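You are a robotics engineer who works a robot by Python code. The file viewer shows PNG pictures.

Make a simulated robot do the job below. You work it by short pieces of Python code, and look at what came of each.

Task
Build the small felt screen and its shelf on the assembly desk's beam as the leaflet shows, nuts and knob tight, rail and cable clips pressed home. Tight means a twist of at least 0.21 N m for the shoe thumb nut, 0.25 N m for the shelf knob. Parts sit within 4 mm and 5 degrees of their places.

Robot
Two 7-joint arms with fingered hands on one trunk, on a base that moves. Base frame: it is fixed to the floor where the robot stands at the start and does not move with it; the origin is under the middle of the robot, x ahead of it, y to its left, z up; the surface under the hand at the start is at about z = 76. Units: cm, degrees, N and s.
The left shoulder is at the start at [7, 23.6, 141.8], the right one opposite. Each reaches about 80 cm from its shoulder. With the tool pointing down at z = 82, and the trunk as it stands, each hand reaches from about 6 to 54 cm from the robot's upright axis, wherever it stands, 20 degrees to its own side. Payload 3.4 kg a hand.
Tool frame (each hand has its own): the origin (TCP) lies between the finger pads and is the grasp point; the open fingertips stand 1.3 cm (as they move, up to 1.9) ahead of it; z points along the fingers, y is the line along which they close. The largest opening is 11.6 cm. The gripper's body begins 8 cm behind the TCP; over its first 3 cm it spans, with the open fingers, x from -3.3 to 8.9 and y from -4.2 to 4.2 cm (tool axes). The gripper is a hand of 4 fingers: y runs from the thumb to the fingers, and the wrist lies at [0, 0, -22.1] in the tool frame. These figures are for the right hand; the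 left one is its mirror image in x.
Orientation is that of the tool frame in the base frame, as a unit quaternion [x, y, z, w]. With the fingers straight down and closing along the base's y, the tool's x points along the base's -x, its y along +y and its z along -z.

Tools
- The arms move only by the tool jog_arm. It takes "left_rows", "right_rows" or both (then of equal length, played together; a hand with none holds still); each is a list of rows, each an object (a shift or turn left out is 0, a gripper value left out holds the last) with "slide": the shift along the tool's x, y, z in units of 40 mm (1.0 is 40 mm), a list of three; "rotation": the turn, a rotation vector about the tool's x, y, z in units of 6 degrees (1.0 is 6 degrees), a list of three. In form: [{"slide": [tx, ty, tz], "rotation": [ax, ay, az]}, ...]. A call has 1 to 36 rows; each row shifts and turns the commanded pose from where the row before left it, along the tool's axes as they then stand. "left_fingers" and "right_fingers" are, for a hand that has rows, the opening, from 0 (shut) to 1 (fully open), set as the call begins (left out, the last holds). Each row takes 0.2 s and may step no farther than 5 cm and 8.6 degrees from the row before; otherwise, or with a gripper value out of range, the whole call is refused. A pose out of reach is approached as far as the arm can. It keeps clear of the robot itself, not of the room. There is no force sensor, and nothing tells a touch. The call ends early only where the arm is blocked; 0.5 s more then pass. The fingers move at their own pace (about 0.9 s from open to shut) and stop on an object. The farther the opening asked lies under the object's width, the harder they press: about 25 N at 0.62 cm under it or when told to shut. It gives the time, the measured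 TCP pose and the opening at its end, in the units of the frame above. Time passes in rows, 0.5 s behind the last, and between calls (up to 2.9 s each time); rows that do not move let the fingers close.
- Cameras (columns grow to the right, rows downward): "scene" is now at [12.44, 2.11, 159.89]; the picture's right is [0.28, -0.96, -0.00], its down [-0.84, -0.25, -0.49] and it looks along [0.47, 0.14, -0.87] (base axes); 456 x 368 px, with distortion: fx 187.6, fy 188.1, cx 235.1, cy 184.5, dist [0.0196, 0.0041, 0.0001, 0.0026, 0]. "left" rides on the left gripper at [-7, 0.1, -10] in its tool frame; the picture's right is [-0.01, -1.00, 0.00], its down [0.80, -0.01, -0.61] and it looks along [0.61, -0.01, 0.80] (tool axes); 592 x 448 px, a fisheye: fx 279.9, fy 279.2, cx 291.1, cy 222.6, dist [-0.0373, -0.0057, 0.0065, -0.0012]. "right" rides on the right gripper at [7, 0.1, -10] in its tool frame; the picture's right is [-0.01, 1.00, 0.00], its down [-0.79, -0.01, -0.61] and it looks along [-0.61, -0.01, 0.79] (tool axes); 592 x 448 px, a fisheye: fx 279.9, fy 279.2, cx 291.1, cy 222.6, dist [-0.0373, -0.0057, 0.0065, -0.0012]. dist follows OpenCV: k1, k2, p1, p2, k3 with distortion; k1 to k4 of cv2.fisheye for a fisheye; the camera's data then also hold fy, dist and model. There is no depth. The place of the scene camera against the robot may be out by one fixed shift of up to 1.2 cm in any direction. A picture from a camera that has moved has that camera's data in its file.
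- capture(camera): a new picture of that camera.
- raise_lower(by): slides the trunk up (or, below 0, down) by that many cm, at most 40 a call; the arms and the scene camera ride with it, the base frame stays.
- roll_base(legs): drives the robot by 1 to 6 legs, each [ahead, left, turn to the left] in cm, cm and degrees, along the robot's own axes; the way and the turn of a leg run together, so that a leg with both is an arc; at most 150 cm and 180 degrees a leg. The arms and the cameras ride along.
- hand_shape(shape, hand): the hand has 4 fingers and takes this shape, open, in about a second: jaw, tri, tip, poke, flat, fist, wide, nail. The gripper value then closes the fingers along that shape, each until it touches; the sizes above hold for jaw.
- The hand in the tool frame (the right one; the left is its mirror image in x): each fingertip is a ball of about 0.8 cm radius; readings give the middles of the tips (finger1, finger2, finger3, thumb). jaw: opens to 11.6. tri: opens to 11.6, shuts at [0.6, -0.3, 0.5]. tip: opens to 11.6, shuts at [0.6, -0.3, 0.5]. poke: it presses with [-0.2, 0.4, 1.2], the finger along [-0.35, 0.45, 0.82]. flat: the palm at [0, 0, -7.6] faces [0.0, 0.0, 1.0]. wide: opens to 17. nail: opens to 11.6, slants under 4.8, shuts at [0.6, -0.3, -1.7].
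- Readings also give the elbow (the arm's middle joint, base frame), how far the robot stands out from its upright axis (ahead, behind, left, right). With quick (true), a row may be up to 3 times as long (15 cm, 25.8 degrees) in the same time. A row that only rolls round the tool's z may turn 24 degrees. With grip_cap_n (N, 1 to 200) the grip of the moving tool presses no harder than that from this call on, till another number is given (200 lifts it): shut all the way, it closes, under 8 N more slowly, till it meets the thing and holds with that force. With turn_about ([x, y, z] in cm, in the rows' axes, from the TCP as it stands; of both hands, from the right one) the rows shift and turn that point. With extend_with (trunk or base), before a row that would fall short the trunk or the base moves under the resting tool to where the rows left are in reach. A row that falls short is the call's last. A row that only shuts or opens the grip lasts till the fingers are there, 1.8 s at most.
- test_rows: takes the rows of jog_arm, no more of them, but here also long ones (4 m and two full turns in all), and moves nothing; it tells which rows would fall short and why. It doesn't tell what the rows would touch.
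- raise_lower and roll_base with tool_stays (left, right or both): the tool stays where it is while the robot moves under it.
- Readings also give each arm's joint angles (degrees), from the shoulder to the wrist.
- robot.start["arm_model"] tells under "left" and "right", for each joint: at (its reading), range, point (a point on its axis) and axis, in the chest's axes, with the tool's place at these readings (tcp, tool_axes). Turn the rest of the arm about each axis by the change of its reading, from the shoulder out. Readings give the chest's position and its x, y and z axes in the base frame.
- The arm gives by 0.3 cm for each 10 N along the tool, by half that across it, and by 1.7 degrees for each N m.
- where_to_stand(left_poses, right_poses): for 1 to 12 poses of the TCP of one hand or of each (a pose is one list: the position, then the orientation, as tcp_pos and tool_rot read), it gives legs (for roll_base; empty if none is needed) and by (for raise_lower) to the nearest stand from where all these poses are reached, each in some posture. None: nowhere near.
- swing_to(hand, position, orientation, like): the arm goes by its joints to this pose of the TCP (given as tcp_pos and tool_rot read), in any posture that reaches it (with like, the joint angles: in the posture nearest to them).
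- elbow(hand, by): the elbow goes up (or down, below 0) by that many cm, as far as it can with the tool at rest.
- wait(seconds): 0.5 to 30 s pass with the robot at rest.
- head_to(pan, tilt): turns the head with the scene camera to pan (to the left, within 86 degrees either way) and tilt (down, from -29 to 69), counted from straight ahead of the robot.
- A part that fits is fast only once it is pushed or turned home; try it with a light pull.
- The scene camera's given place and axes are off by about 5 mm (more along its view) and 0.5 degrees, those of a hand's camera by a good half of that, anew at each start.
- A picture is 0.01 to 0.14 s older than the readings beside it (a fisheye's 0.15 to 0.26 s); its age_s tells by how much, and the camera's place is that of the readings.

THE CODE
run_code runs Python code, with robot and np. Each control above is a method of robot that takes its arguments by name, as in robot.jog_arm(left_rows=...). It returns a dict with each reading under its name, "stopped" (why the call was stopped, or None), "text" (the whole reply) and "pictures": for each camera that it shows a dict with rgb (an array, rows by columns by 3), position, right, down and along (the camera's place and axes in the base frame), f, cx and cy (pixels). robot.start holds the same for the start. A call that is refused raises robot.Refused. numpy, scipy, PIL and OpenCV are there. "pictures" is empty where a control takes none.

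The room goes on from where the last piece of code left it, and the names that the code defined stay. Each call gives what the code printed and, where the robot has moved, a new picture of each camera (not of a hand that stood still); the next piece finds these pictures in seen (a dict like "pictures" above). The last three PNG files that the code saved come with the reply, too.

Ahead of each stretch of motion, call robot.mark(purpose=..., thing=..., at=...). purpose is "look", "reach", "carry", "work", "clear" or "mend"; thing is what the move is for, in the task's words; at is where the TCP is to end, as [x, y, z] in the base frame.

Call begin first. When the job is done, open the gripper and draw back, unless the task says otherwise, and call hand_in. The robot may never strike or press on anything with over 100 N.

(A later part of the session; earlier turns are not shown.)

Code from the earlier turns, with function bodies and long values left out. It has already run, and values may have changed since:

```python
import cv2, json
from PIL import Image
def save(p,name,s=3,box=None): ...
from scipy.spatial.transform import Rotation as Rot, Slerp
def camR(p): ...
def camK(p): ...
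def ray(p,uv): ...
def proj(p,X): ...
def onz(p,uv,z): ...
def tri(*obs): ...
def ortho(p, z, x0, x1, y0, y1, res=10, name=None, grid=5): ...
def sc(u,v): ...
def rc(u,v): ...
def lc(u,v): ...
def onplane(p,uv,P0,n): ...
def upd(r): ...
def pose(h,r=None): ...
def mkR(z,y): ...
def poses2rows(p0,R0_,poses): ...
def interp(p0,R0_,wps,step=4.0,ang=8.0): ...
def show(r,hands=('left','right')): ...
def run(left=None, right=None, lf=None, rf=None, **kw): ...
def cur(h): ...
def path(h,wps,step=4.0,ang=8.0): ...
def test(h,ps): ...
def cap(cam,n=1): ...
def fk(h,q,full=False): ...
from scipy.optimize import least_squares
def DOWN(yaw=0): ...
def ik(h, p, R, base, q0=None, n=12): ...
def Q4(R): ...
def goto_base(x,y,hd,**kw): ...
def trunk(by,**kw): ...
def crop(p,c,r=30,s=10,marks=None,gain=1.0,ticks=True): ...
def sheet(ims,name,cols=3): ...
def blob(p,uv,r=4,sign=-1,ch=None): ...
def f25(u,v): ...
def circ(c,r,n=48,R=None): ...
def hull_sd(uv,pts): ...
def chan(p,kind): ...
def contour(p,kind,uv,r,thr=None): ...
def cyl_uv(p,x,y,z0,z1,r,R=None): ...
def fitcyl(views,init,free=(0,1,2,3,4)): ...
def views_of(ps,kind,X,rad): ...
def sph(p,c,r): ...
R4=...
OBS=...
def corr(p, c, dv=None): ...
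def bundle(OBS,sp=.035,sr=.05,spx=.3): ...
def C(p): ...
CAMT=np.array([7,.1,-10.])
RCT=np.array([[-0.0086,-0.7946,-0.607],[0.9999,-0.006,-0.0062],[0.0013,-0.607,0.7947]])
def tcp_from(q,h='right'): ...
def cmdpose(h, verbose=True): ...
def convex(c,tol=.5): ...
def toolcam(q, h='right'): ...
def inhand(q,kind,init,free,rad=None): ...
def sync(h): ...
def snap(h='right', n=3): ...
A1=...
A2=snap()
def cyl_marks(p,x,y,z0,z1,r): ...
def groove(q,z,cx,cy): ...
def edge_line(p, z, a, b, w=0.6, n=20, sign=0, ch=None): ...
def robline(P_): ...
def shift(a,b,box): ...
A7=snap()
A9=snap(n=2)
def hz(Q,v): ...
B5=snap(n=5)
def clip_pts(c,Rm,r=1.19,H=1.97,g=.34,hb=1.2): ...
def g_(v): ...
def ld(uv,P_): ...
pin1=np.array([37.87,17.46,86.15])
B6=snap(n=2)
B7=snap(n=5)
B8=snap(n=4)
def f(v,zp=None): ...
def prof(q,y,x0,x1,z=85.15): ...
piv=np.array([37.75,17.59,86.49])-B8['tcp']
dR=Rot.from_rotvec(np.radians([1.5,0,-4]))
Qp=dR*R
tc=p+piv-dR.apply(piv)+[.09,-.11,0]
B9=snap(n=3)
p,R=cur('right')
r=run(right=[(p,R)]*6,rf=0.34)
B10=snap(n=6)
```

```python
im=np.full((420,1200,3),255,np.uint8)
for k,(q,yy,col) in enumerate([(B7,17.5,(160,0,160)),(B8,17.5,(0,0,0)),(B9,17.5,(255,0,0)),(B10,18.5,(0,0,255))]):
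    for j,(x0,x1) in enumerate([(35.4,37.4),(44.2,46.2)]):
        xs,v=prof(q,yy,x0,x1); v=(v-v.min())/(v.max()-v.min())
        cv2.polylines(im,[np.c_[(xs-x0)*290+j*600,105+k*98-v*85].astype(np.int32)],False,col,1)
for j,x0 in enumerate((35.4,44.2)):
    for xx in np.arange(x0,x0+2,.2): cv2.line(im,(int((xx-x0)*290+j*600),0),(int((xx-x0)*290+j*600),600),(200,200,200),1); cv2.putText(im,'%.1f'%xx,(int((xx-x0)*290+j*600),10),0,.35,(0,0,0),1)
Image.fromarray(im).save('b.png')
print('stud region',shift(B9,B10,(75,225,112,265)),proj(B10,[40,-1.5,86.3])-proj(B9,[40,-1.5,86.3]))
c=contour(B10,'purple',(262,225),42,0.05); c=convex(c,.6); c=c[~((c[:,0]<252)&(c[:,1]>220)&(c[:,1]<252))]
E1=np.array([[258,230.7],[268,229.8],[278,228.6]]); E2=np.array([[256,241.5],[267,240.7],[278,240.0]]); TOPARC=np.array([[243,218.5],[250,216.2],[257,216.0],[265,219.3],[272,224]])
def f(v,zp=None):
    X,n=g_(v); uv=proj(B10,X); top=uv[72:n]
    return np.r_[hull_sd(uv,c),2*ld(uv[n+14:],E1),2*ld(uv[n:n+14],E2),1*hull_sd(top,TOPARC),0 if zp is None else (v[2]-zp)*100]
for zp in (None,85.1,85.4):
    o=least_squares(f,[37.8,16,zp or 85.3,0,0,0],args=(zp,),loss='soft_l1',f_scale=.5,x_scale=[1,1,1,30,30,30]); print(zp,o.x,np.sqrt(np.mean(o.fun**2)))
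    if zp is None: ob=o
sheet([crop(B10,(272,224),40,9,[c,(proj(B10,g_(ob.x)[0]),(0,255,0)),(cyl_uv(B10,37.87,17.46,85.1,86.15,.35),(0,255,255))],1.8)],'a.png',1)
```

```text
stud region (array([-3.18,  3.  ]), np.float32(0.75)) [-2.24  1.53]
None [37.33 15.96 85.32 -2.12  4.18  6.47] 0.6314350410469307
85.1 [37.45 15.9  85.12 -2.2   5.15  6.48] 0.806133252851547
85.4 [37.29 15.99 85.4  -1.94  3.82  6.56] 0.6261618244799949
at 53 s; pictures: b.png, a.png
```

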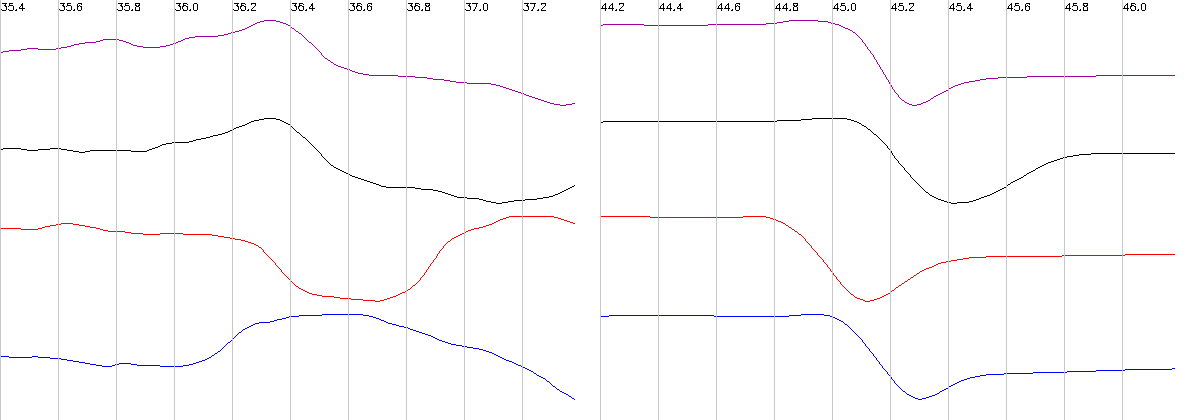

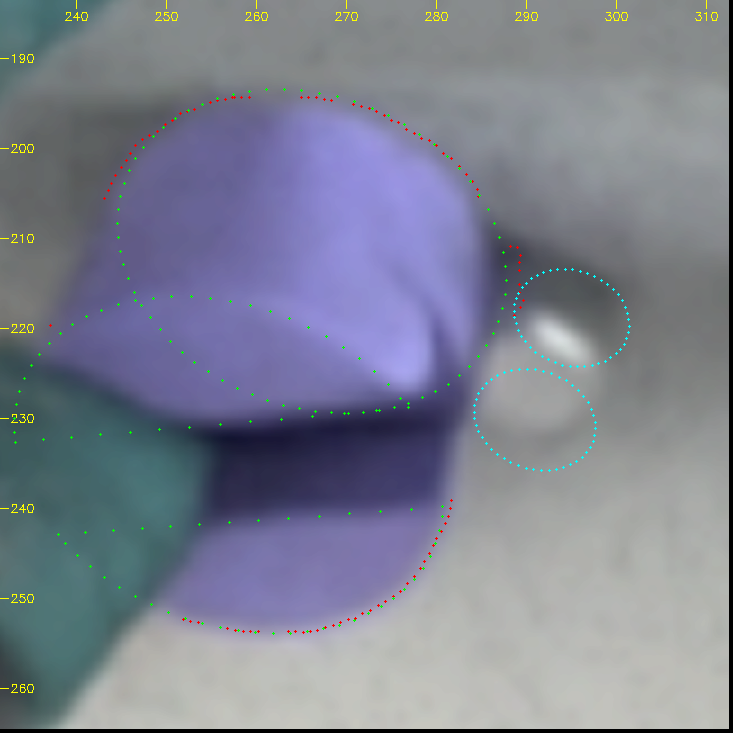

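```python
OBS['pin1']=[(A1['raw'],(238.6,86.2)),(A2['raw'],(298.0,177.5)),(A9['raw'],(296.7,206.6)),(B10['raw'],(291.6,226.0))]
sheet([crop(B9,(478,226),14,12,gain=1.2),crop(A9,(306,25),14,12,gain=1.2),crop(A7,(310,22),14,12,gain=1.2),crop(B6,(73,236),16,10,gain=1.5),crop(B6,(576,248),16,10,gain=1.5),crop(B5,(577,225),16,10,gain=1.5),crop(A1,(292,292),16,10,gain=1.5),crop(B10,(88,246),16,10,gain=1.5)],'a.png',4)
def bundle(OBS,sp=.055,sr=.06,spx=.3,verbose=True):
    V=[]
    for o in OBS.values():
        for p,uv in o:
            if not any(p is v for v in V): V.append(p)
    idx=lambda p:[i for i,v in enumerate(V) if v is p][0]
    K=list(OBS); X0=np.array([tri(*OBS[k])[0] for k in K]); nv=len(V)
    ob=[[(j,uv) for j,k in enumerate(K) for p,uv in OBS[k] if idx(p)==i] for i in range(nv)]
    o0=dict(R4); D=DOWN(); o0['position']=D.apply(CAMT); M=D.as_matrix()@RCT; o0['right'],o0['down'],o0['along']=M.T
    def f(v):
        c=v[:6]; dv=v[6:6+6*nv].reshape(nv,6); X=v[6+6*nv:].reshape(-1,3)
        out=[c[:3]/.25,c[3:]/.3,(dv[:,:3]/sp).ravel(),(dv[:,3:]/sr).ravel()]
        for i in range(nv):
            out.append(((np.atleast_2d(proj(corr(V[i],c,dv[i]),X[[j for j,_ in ob[i]]]))-np.array([u for _,u in ob[i]]))/spx).ravel())
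        u=proj(corr(o0,c),[[1.9,0,-.5],[-1.9,0,-.5]]); out.append((u[:,0]-[298.5,298.4])/.5); out.append((u[:,1]-[236.2,169.5])/1.)
        return np.concatenate(out)
    o=least_squares(f,np.r_[np.zeros(6+6*nv),X0.ravel()],loss='soft_l1',f_scale=1.5)
    sd=np.sqrt(np.diag(np.linalg.inv(o.jac.T@o.jac)))
    print('cal',o.x[:6].round(3),'sd',sd[:6].round(3),'rms px',np.sqrt(np.mean(o.fun[6+6*nv:]**2))*spx,'tips',o.fun[-4:])
    if verbose: print(o.x[6:6+6*nv].reshape(nv,6))
    X=o.x[6+6*nv:].reshape(-1,3); S=sd[6+6*nv:].reshape(-1,3)
    for k,x,s in zip(K,X,S): print(' ',k,x,s)
    return o.x[:6],dict(zip(K,X))
CR2,PT=bundle(OBS)
```

```text
cal [-0.31 -0.01  0.06 -0.02 -0.15  0.17] sd [0.03 0.06 0.12 0.1  0.13 0.16] rms px 0.1877948555511323 tips [-0.83 -0.34  0.85 -2.71]
[[ 0.04  0.01 -0.05  0.01 -0.02 -0.03]
 [-0.02 -0.01  0.08  0.02  0.    0.01]
 [-0.08  0.02  0.05 -0.02  0.03  0.02]
 [ 0.05 -0.02 -0.09 -0.   -0.01  0.01]
 [ 0.03 -0.05  0.   -0.01 -0.01  0.  ]
 [-0.04 -0.03  0.01 -0.01  0.01 -0.01]
 [-0.01  0.01 -0.01  0.    0.   -0.  ]
 [ 0.01  0.07 -0.01  0.01 -0.    0.01]]
  nut1 [ 56.75 -14.62  78.41] [0.06 0.07 0.14]
  nut2 [ 69.85 -14.71  78.47] [0.13 0.09 0.21]
  scrR [ 52.6  -23.53  77.05] [0.08 0.09 0.14]
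  scrL [53.47  1.84 77.11] [0.06 0.06 0.14]
  scrB [77.58  1.11 77.19] [0.15 0.08 0.18]
  wash [ 67.76 -19.66  77.2 ] [0.09 0.12 0.17]
  shelf [59.07 60.4  80.17] [0.23 0.61 0.34]
  tube [ 74.02 -21.56  85.81] [0.14 0.11 0.16]
  sh1 [ 61.39 -12.8   77.52] [0.07 0.08 0.14]
  sh2 [70.67 -3.33 77.44] [0.09 0.07 0.15]
  pan1 [50.84  6.32 80.27] [0.07 0.07 0.13]
  pan2 [69.69  5.69 80.28] [0.11 0.07 0.16]
  studR [40.13 -1.49 87.35] [0.08 0.09 0.12]
  pin1 [37.74 17.41 85.92] [0.04 0.06 0.13]
at 53 s; pictures: a.png
```

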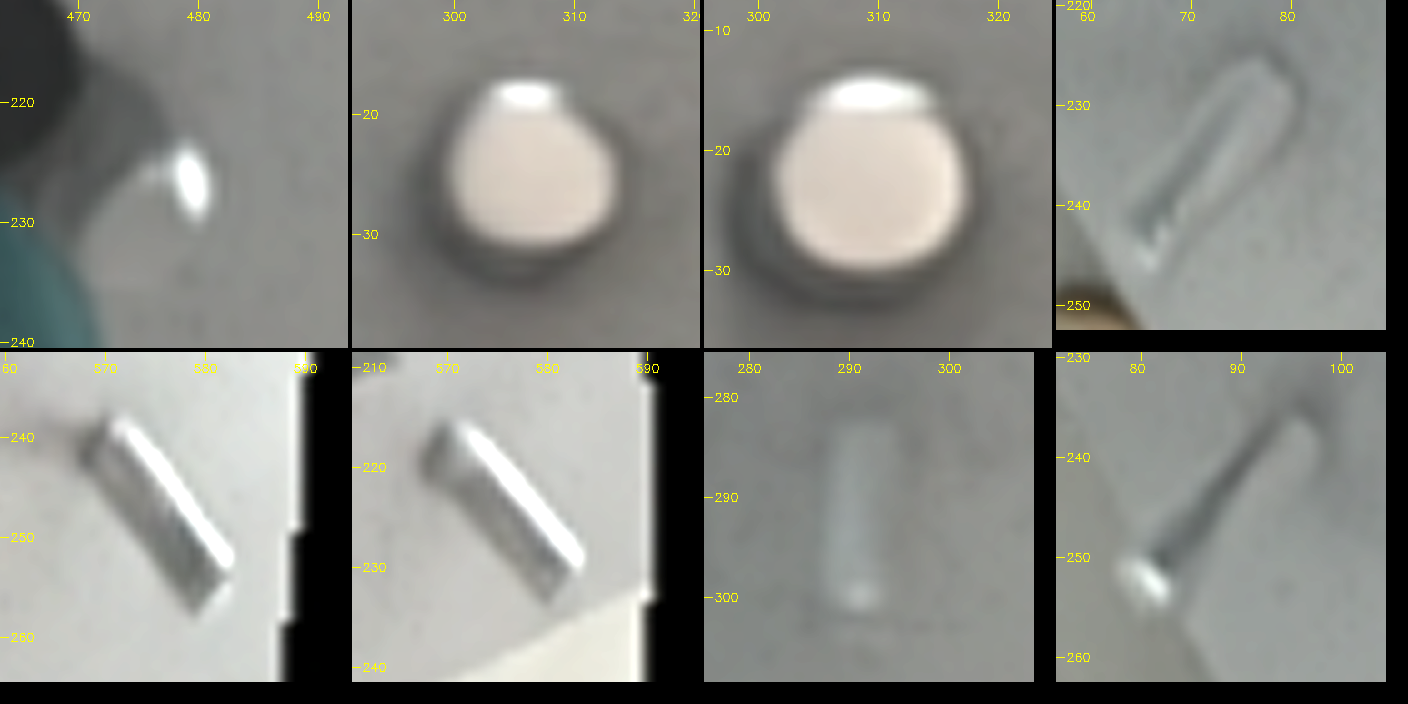

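```python
CR=np.array([-0.31,0.0,0.05,-0.04,-0.16,0.16]); pin1=np.array([37.74,17.41,85.95]); ZB=85.03
p,R=cur('right')
r=run(right=path('right',[(p+[0,-.15,.3],R,.4),(p+[0,-.15,1.8],R,.6)]))
p,R=cur('right')
r=run(right=[(p,R)]*8,rf=0.09); print(r['right_fingertips'])
B11=snap(n=4); print(B11['tcp'])
sheet([crop(B11,(296,224),45,10,gain=1.8)],'a.png',1)
```

```text
right at [36.03 18.05 88.93] err [ 0.03  0.07 -0.07] roterr [-0.09 -0.02 -0.09] w 3.84 q [48.9, 8.0, -92.0, 105.6, 56.7, -102.3, 29.1]
right at [36.03 18.05 88.92] err [ 0.03  0.07 -0.08] roterr [-0.09 -0.02 -0.09] w 1.08 q [48.9, 8.0, -92.0, 105.5, 56.7, -102.4, 29.1]
[[1.88, 1.35, 0.45], [-1.87, 1.47, 0.45], [-1.96, -1.38, 0.5], [1.95, -1.35, 0.53]]
[36.03 18.02 88.95]
at 57 s; pictures: scene, right, a.png
```

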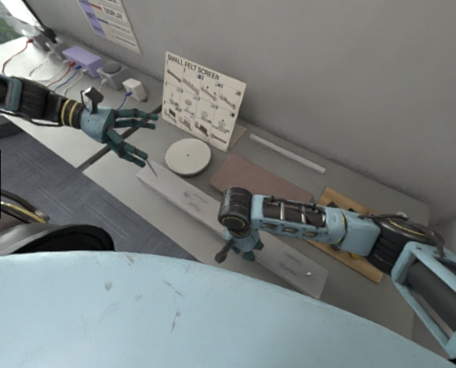

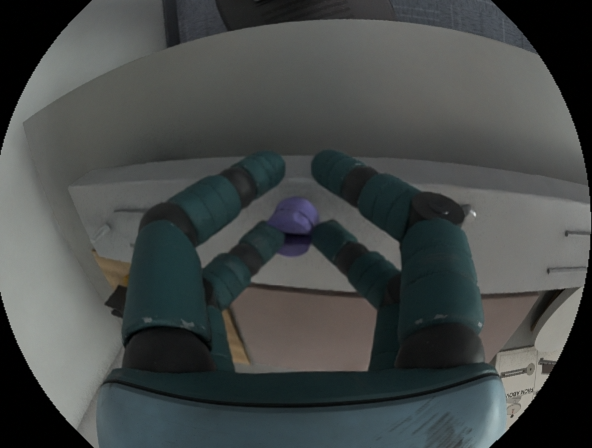

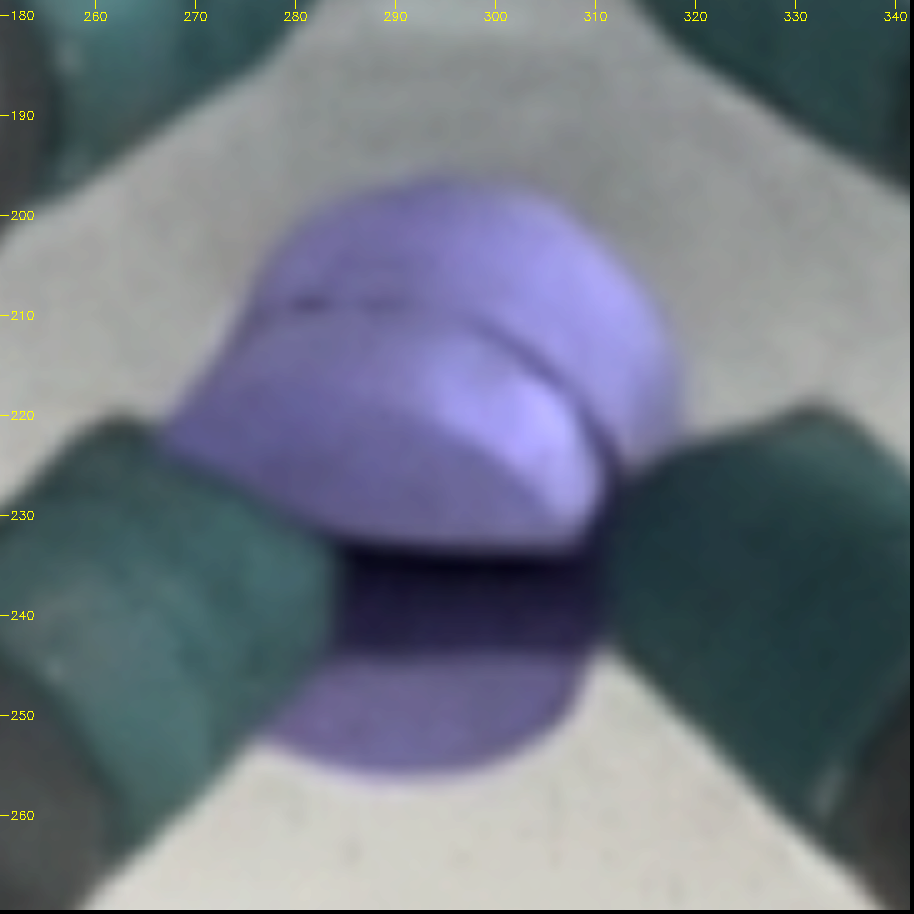

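```python
def fitclip(q,c,E1,E2,TOPARC,x0,zs=()):
    def f(v,zp=None):
        X,n=g_(v); uv=proj(q,X); top=uv[72:n]
        return np.r_[hull_sd(uv,c),2*ld(uv[n+14:],E1),2*ld(uv[n:n+14],E2),1*hull_sd(top,TOPARC),0 if zp is None else (v[2]-zp)*30]
    for zp in (None,)+tuple(zs):
        o=least_squares(f,x0,args=(zp,),loss='soft_l1',f_scale=.5,x_scale=[1,1,1,30,30,30]); print(zp,o.x,np.sqrt(np.mean(o.fun**2)))
        if zp is None: ob=o
    return ob.x
c=contour(B11,'purple',(294,226),42,0.05); c=convex(c,.6); c=c[(c[:,1]<219)|((c[:,1]>246)&(c[:,0]>278))]
v=fitclip(B11,c,np.array([[287,233.0],[297,233.7],[306,233.7]]),np.array([[285,244.2],[296,244.3],[307,244.5]]),np.array([[273,219.0],[281,217.2],[290,218.2],[297,221.8],[303,227.5]]),[37.7,17.5,86.8,0,0,0],(86.6,86.9))
sheet([crop(B11,(296,224),45,9,[c,(proj(B11,g_(v)[0]),(0,255,0))],1.8)],'a.png',1)
```

```text
None [37.66 17.39 86.77  5.91  1.19  1.35] 0.44277380608738426
86.6 [37.69 17.37 86.72  5.66  1.48  1.33] 0.5704428133683425
86.9 [37.63 17.4  86.82  6.14  0.9   1.26] 0.5164115361564339
at 57 s; pictures: a.png
```

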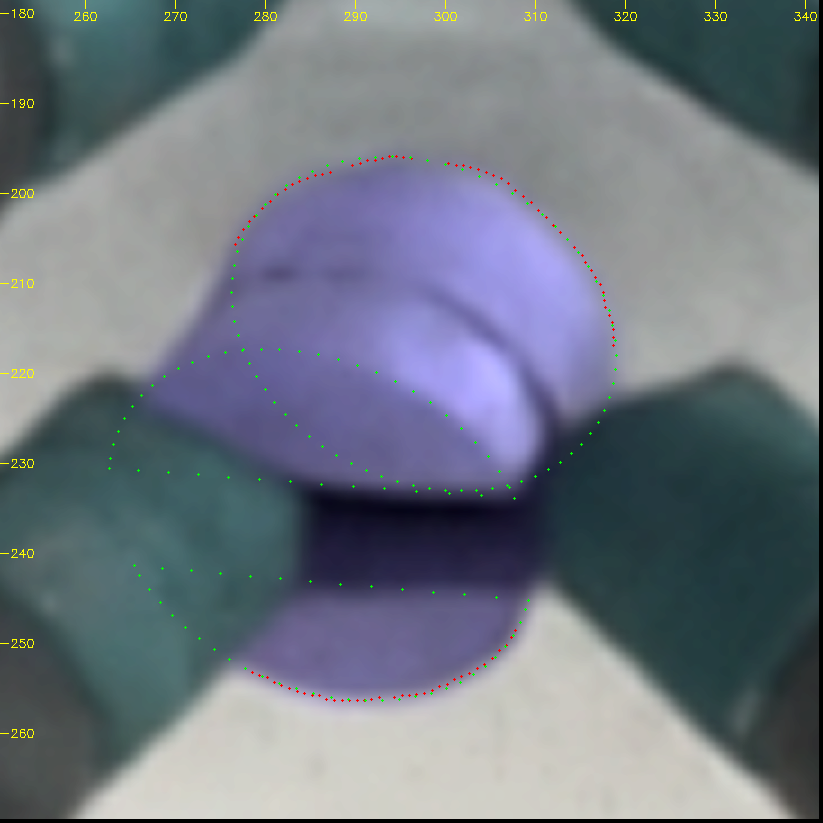

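```python
p,R=cur('right'); piv=v[:3]-B11['tcp']
dR=Rot.from_rotvec(np.radians([-4.5,-.7,-3.3])); Qp=dR*R
tc=p+piv-dR.apply(piv)+[.08,.02,0]
r=run(right=path('right',[(tc+[0,0,-.4],Qp,.3),(tc+[0,0,-1.45],Qp,.22)],ang=3)); print(r['right_fingertips'])
B12=snap(n=3); print(B12['tcp'])
print(shift(B11,B12,(287,222,308,258)))
sheet([crop(B11,(296,224),45,8,gain=1.8),crop(B12,(296,224),45,8,[cyl_marks(B12,*pin1[:2],85.3,87.27,1.19)],1.8)],'a.png',2)
```

```text
right at [36.22 18.37 87.7 ] err [0.12 0.11 0.23] roterr [-0.    0.03  0.06] w 1.09 q [50.7, 4.0, -94.7, 98.8, 59.7, -102.2, 32.1]
[[1.88, 1.35, 0.45], [-1.92, 1.28, 0.43], [-1.95, -1.57, 0.48], [1.95, -1.35, 0.53]]
[36.2  18.38 87.79]
(array([-1.9 ,  2.47]), np.float32(0.95))
at 59 s; pictures: scene, right, a.png
```

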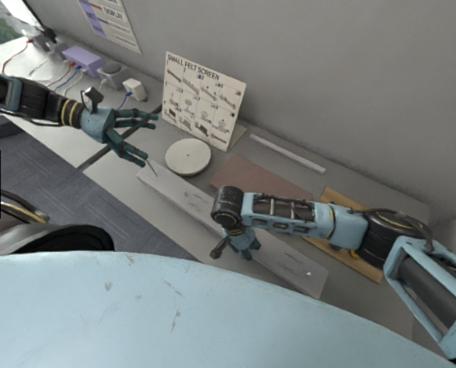

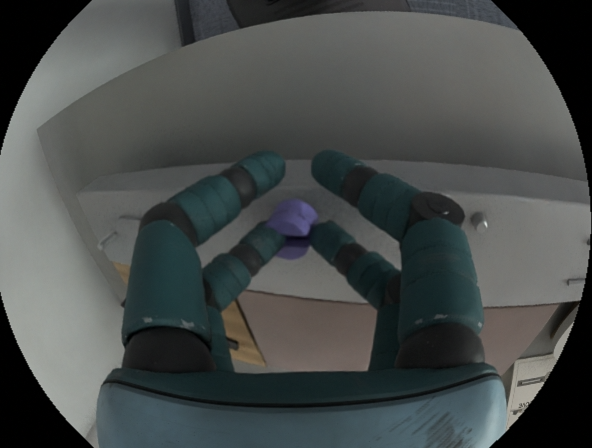

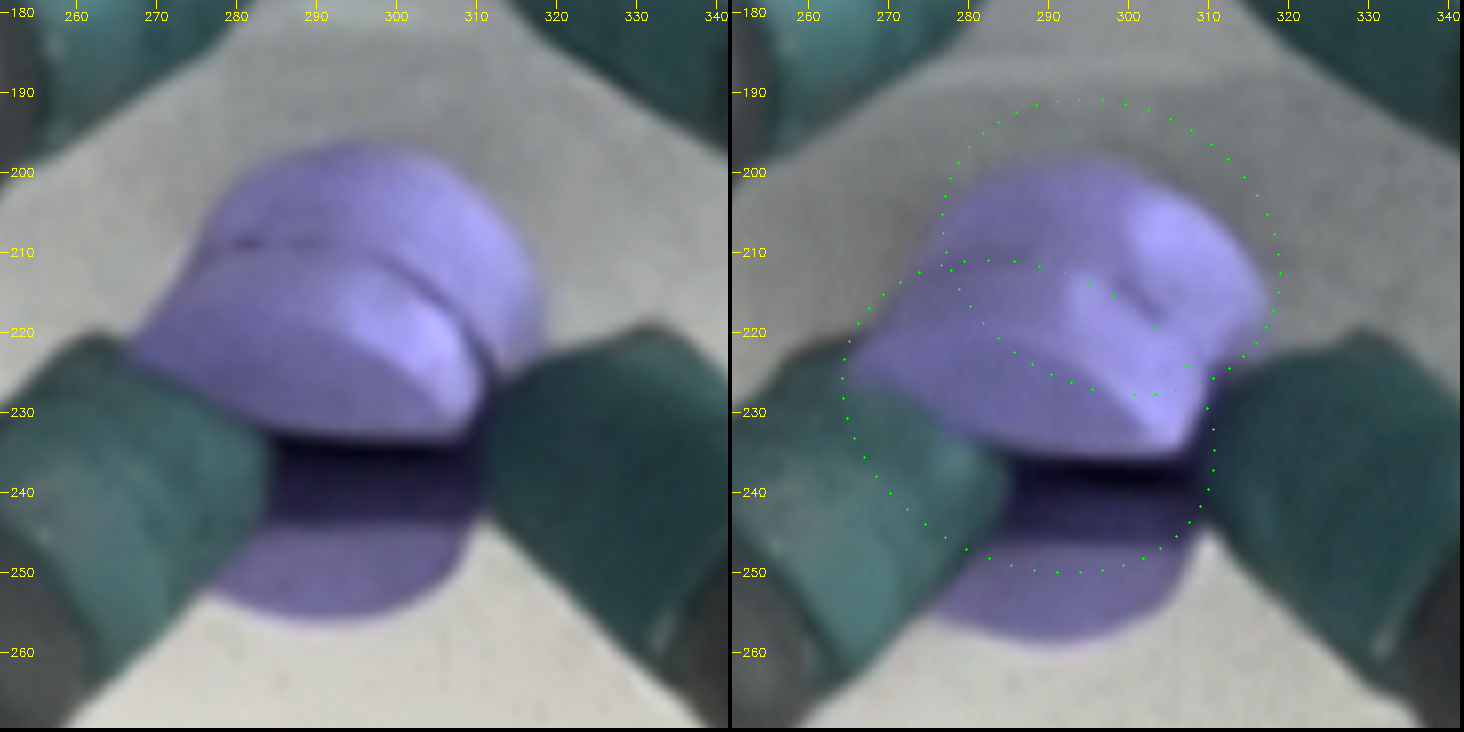

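```python
def reC(q): 
    return corr(q['raw'],CR)
B12=snap(n=6)
O2=[(reC(A9),(306.3,24.7)),(reC(A7),(309.3,22.3))]
for q,u in O2: print('pin2',onz(q,u,85.95))
for q,u in [(reC(A9),(296.7,206.6)),(reC(A2),(298.0,177.5)),(reC(B10),(291.6,226))]: print('pin1',onz(q,u,85.95))
pin2=np.array([38.11,27.42,85.95])
im=np.full((520,1200,3),255,np.uint8)
for k,(q,yy,col) in enumerate([(reC(B9),19.5,(255,0,0)),(reC(B10),19.5,(0,0,255)),(B11,18,(0,150,0)),(B12,18,(0,0,0)),(reC(A9),22.5,(255,0,255))]):
    for j,(x0,x1) in enumerate([(35.4,37.4),(44.2,46.2)]):
        xs,vv=prof(q,yy if j else (17.6 if k<4 else yy),x0,x1,ZB); vv=(vv-vv.min())/(vv.max()-vv.min())
        cv2.polylines(im,[np.c_[(xs-x0)*290+j*600,105+k*98-vv*85].astype(np.int32)],False,col,1)
for j,x0 in enumerate((35.4,44.2)):
    for xx in np.arange(x0,x0+2,.2): cv2.line(im,(int((xx-x0)*290+j*600),0),(int((xx-x0)*290+j*600),600),(200,200,200),1); cv2.putText(im,'%.1f'%xx,(int((xx-x0)*290+j*600),10),0,.35,(0,0,0),1)
Image.fromarray(im).save('b.png')
sheet([crop(q,proj(q,pin2),16,14,[cyl_marks(q,*pin2[:2],ZB,85.95,.35)],1.3) for q in (B12,B11,reC(B9))]+[crop(B12,(296,224),32,7,gain=1.8)],'a.png',2)
```

```text
pin2 [38.07 27.34 85.95]
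pin2 [38.09 27.34 85.95]
pin1 [37.75 17.39 85.95]
pin1 [37.79 17.45 85.95]
pin1 [37.73 17.34 85.95]
at 59 s; pictures: b.png, a.png
```

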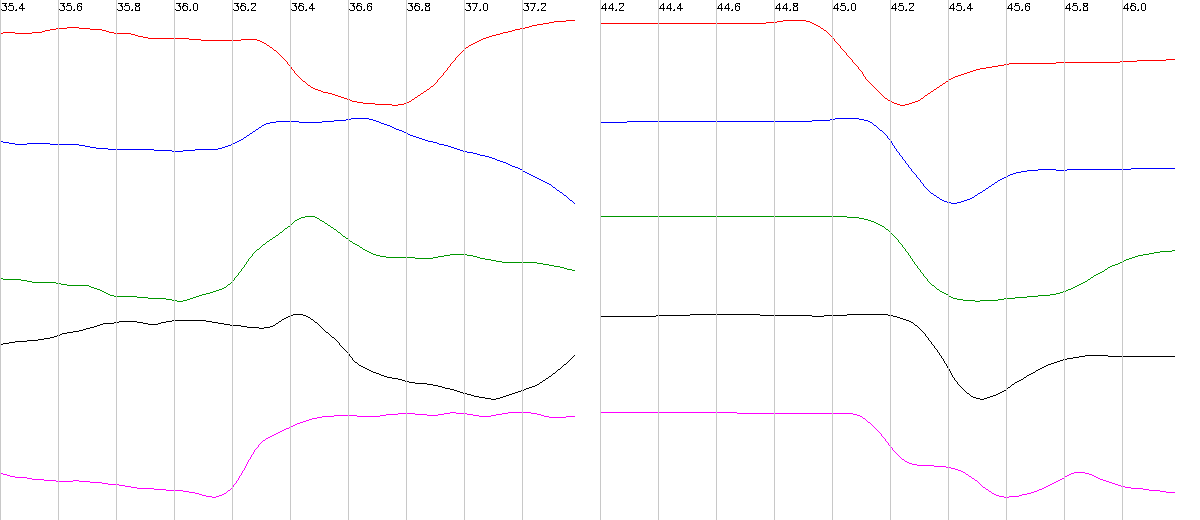

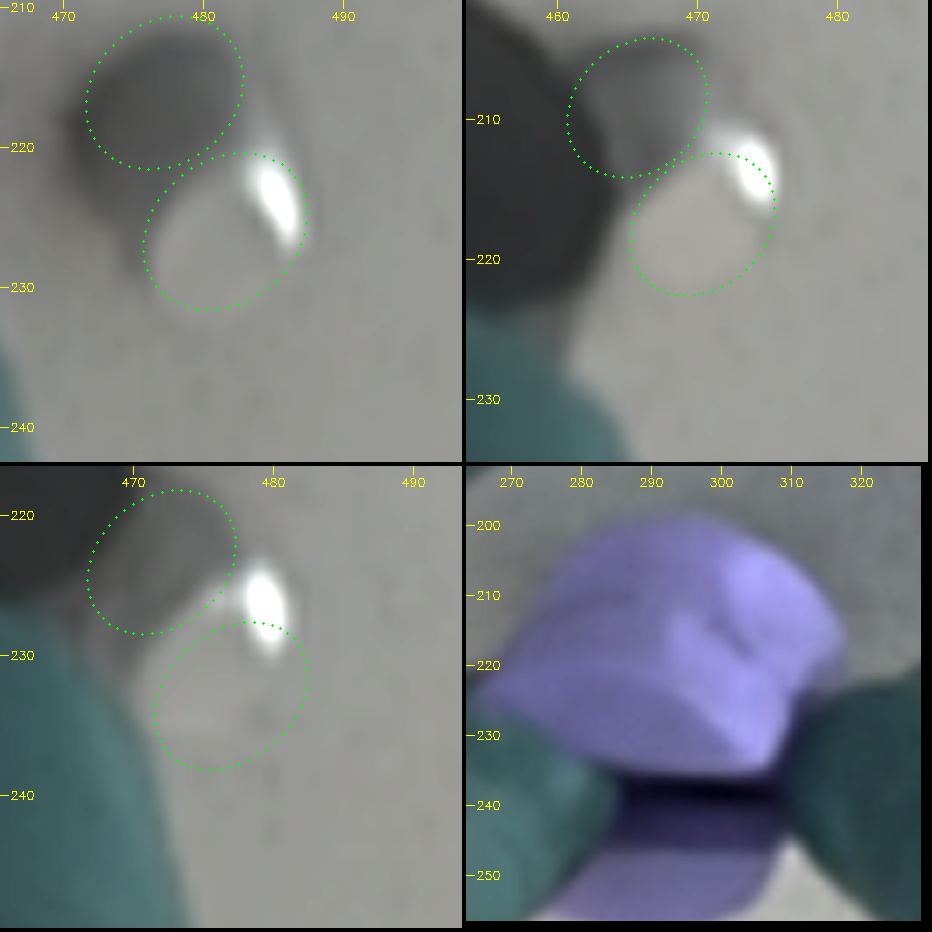

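```python
p,R=cur('right')
r=run(right=path('right',[(p+[0,0,.55],R,.3),(p+[.11,.08,.55],R,.3),(p+[.11,.08,.55],R),(p+[.11,.08,0],R,.15)])); print(r['right_fingertips'])
B13=snap(n=3); print(B13['tcp'])
print(shift(B11,B13,(287,222,308,258)))
sheet([crop(B13,proj(B13,pin2),16,20,[cyl_marks(B13,*pin2[:2],ZB,85.95,.35)],1.3),crop(B13,(296,224),45,8,[cyl_marks(B13,*pin1[:2],85.3,87.27,1.19)],1.8)],'a.png',2)
```

```text
right at [36.21 18.46 87.66] err [0.   0.12 0.19] roterr [ 0.1  -0.09  0.07] w 1.08 q [51.6, 3.9, -95.4, 98.7, 60.4, -101.5, 32.3]
[[1.88, 1.35, 0.45], [-1.79, 1.42, 0.49], [-1.94, -1.33, 0.54], [1.95, -1.35, 0.53]]
[36.24 18.43 87.74]
(array([0.18, 2.81]), np.float32(0.94))
at 61 s; pictures: scene, a.png
```

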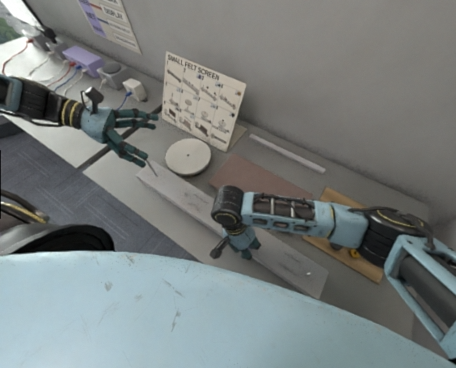

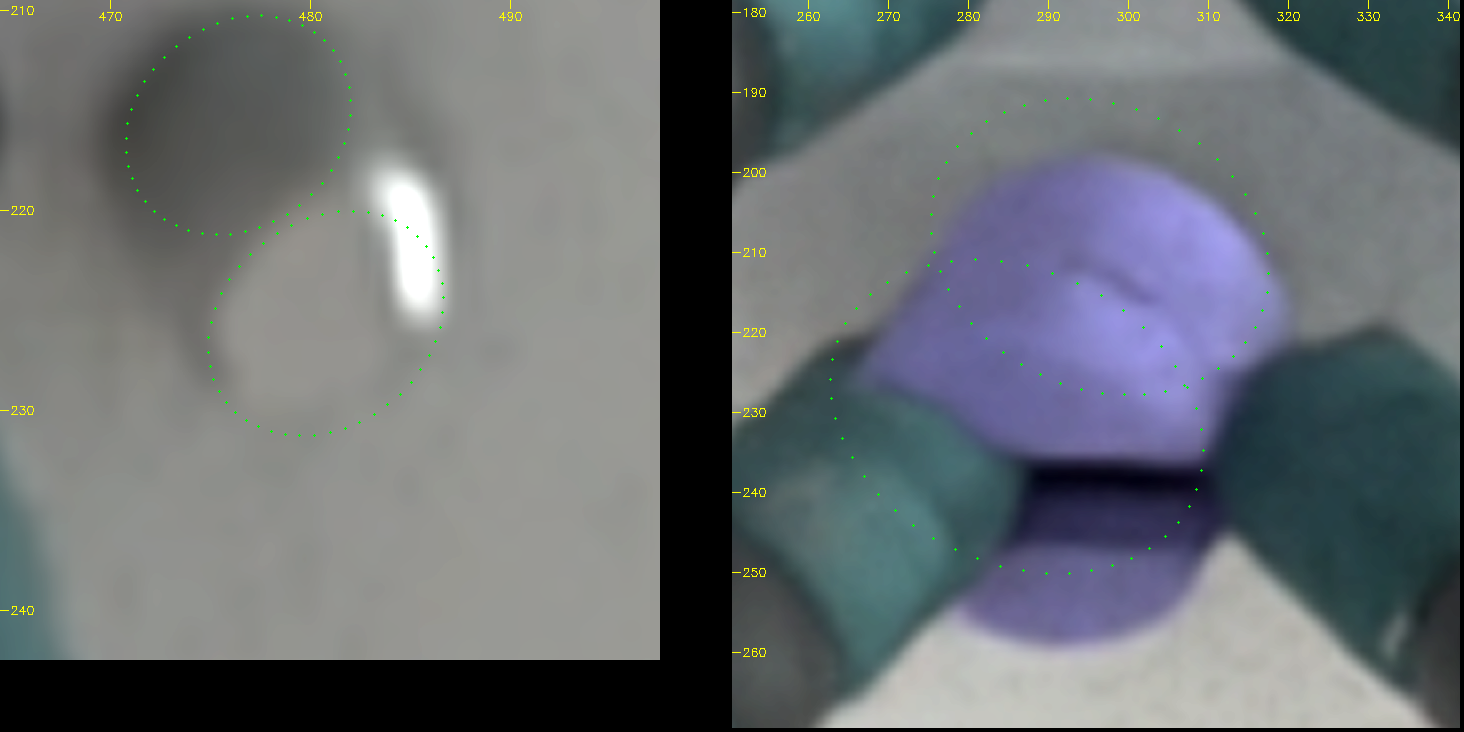

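```python
p,R=cur('right'); d=np.array([.03,-.27,0])
r=run(right=path('right',[(p+[0,0,.55],R,.3),(p+d+[0,0,.55],R,.3),(p+d+[0,0,.55],R),(p+d,R,.15)])); print(r['right_fingertips'])
B14=snap(n=3); print(B14['tcp'])
print(shift(B11,B14,(287,222,308,258)))
sheet([crop(B14,proj(B14,pin2),16,20,[cyl_marks(B14,*pin2[:2],ZB,85.95,.35)],1.3),crop(B14,(296,224),45,8,[cyl_marks(B14,*pin1[:2],85.5,87.47,1.19)],1.8)],'a.png',2)
```

```text
right at [36.15 18.02 87.52] err [-0.09 -0.05  0.05] roterr [0.13 0.26 0.14] w 1.12 q [51.3, 4.7, -95.5, 99.1, 60.3, -101.1, 32.1]
[[1.88, 1.35, 0.45], [-1.9, 1.27, 0.44], [-1.93, -1.49, 0.46], [1.95, -1.35, 0.53]]
[36.26 18.05 87.51]
(array([-1.47,  2.7 ]), np.float32(0.94))
at 64 s; pictures: scene, right, a.png
```

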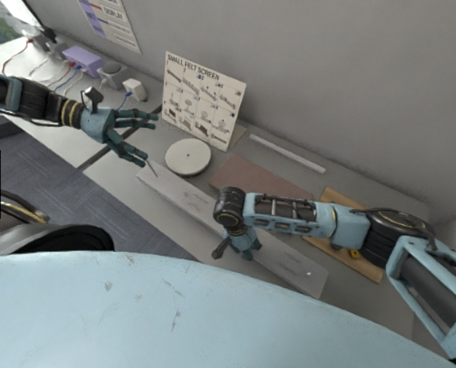

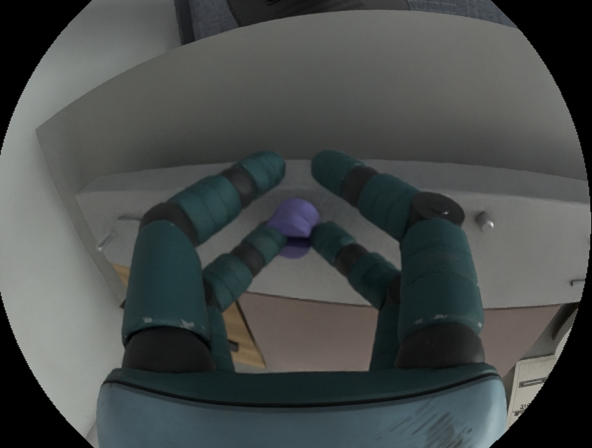

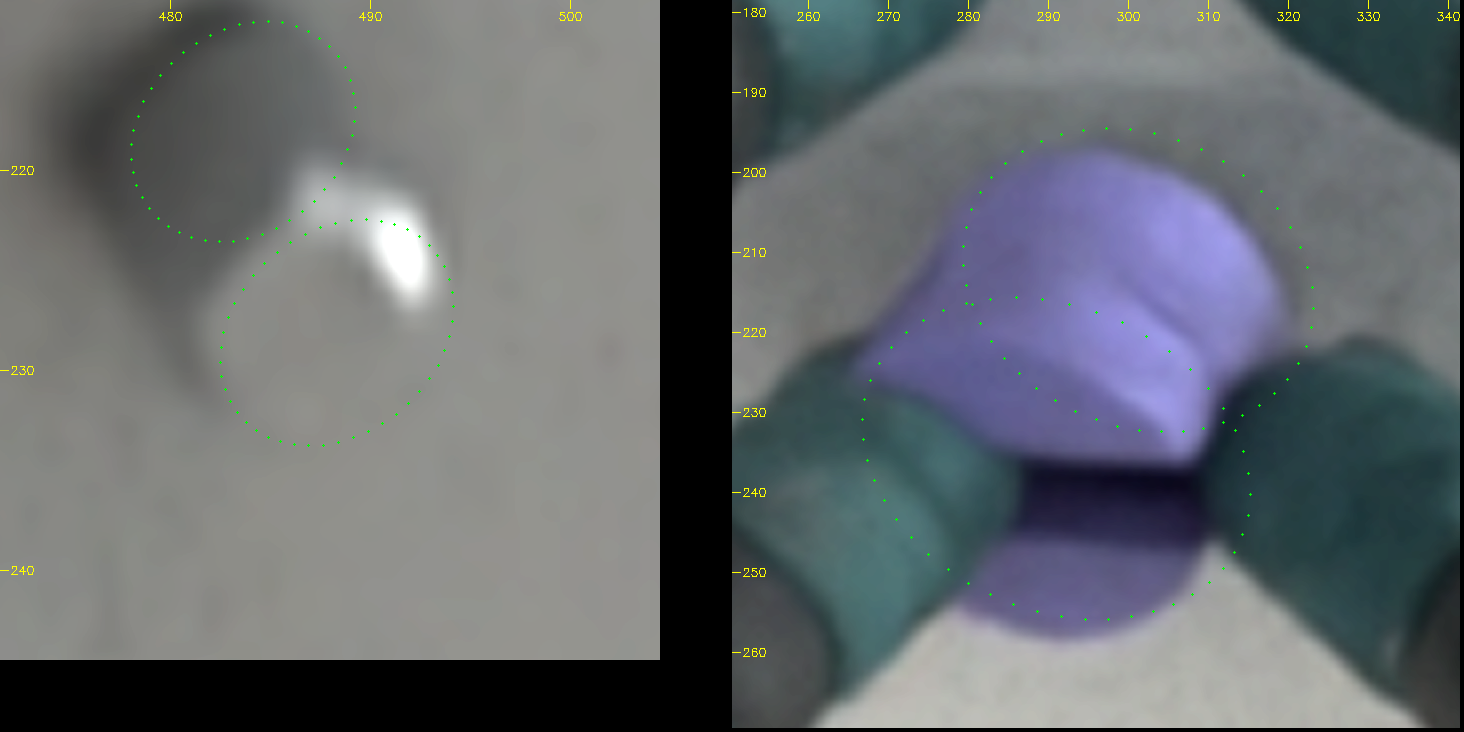

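```python
p,R=cur('right')
r=run(right=path('right',[(p+[0,0,-.4],R,.15)])); print(r['right_fingertips'])
B15=snap(n=3); print(B15['tcp'])
print(shift(B14,B15,(287,222,308,258)),shift(B14,B15,(472,208,500,238)),proj(B15,pin2)-proj(B14,pin2))
sheet([crop(B15,proj(B15,pin2),16,20,[cyl_marks(B15,*pin2[:2],ZB,85.95,.35)],1.3),crop(B15,(296,224),45,8,[cyl_marks(B15,*pin1[:2],85.3,87.27,1.19)],1.8)],'a.png',2)
```

```text
right at [36.22 18.1  87.16] err [-0.02  0.03  0.09] roterr [0.13 0.26 0.14] w 1.03 q [51.0, 4.5, -95.8, 98.4, 59.9, -100.6, 31.8]
[[1.88, 1.35, 0.45], [-1.91, 1.52, 0.52], [-1.9, -1.36, 0.53], [1.95, -1.35, 0.53]]
[36.26 18.11 87.13]
(array([ 1.  , -0.52]), np.float32(0.97)) (array([1.11, 4.08]), np.float32(0.95)) [0.86 4.36]
at 64 s; pictures: scene, right, a.png
```

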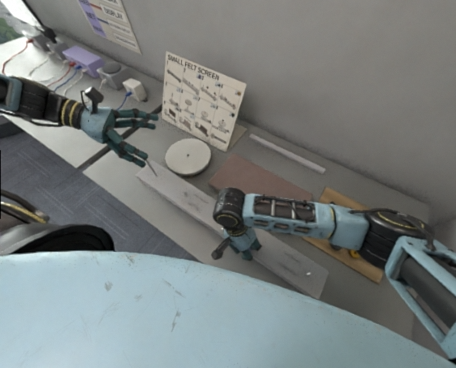

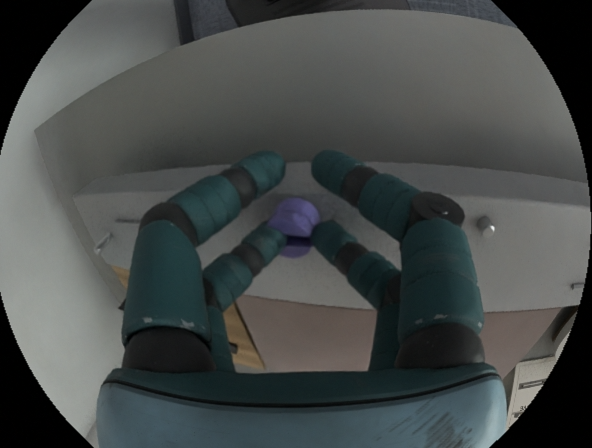

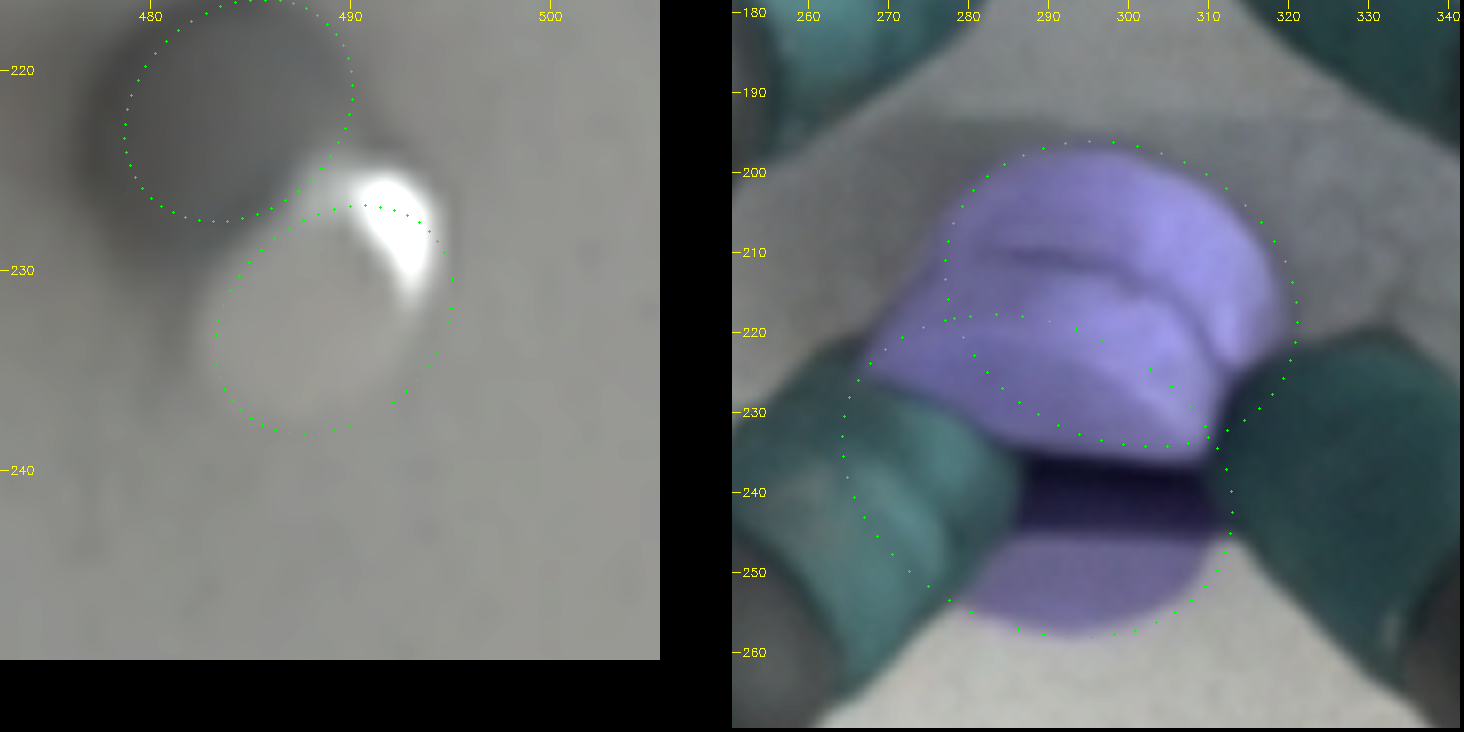

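```python
robot.mark(purpose='work',thing='cable clip',at=[36.2,18.1,86.8])
def clipz(q,ref=None):
    s,_=shift(B15,q,(287,222,308,258)); s2,_=shift(B15,q,(472,212,500,242)); return s,s2
p,R=cur('right')
r=run(right=path('right',[(p+[0,0,-.8],R,.2)])); print(r['right_fingertips'])
B16=snap(n=3); print(B16['tcp'],clipz(B16))
ims=[crop(B16,(296,224),45,8,[cyl_marks(B16,37.74,17.35,85.03,87.0,1.19)],1.8)]
sheet([crop(B15,(296,224),45,8,gain=1.8)]+ims,'a.png',2)
```

```text
right at [36.23 18.1  86.97] err [-0.01  0.03  0.7 ] roterr [-0.28 -0.3  -0.01] w 1.1 q [50.9, 4.1, -96.1, 97.6, 59.5, -100.7, 31.8]
[[1.88, 1.35, 0.45], [-1.89, 1.35, 0.48], [-1.89, -1.39, 0.45], [1.95, -1.35, 0.53]]
[36.25 18.1  87.02] (array([-1.64,  1.13]), array([1.16, 4.  ]))
at 66 s; pictures: scene, a.png
```

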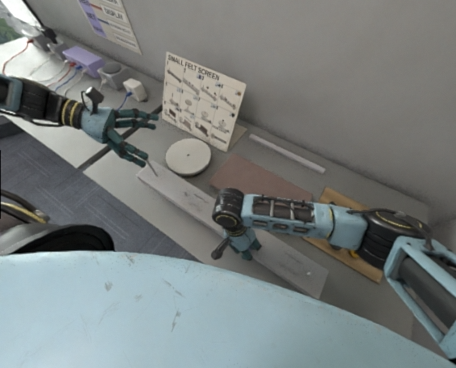

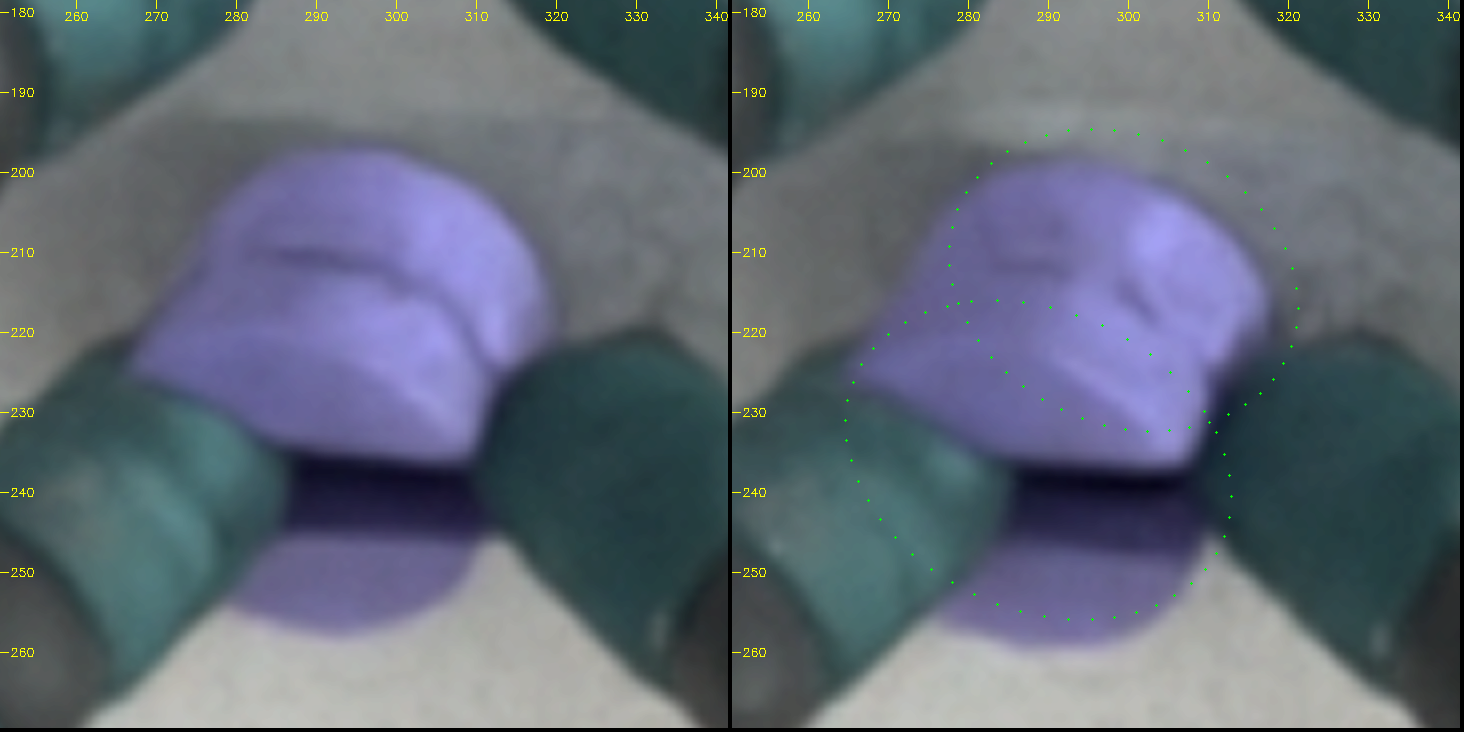

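```python
p,R=cur('right')
r=run(right=path('right',[(p+[0,0,-.6],R,.2)])); print(r['right_fingertips'])
B17=snap(n=3); print(B17['tcp'],clipz(B17))
sheet([crop(B16,(296,224),45,8,gain=1.8),crop(B17,(296,224),45,8,[cyl_marks(B17,37.74,17.35,85.03,87.0,1.19)],1.8)],'a.png',2)
```

```text
right at [36.1  18.12 86.76] err [-0.14  0.05  1.09] roterr [-0.67 -0.95  0.09] w 1.18 q [50.8, 3.5, -96.4, 96.9, 59.3, -100.9, 31.9]
[[1.88, 1.35, 0.45], [-1.88, 1.19, 0.38], [-1.88, -1.58, 0.38], [1.95, -1.35, 0.53]]
[36.11 18.17 86.82] (array([-2.76,  3.32]), array([2. , 6.7]))
at 67 s; pictures: scene, a.png
```

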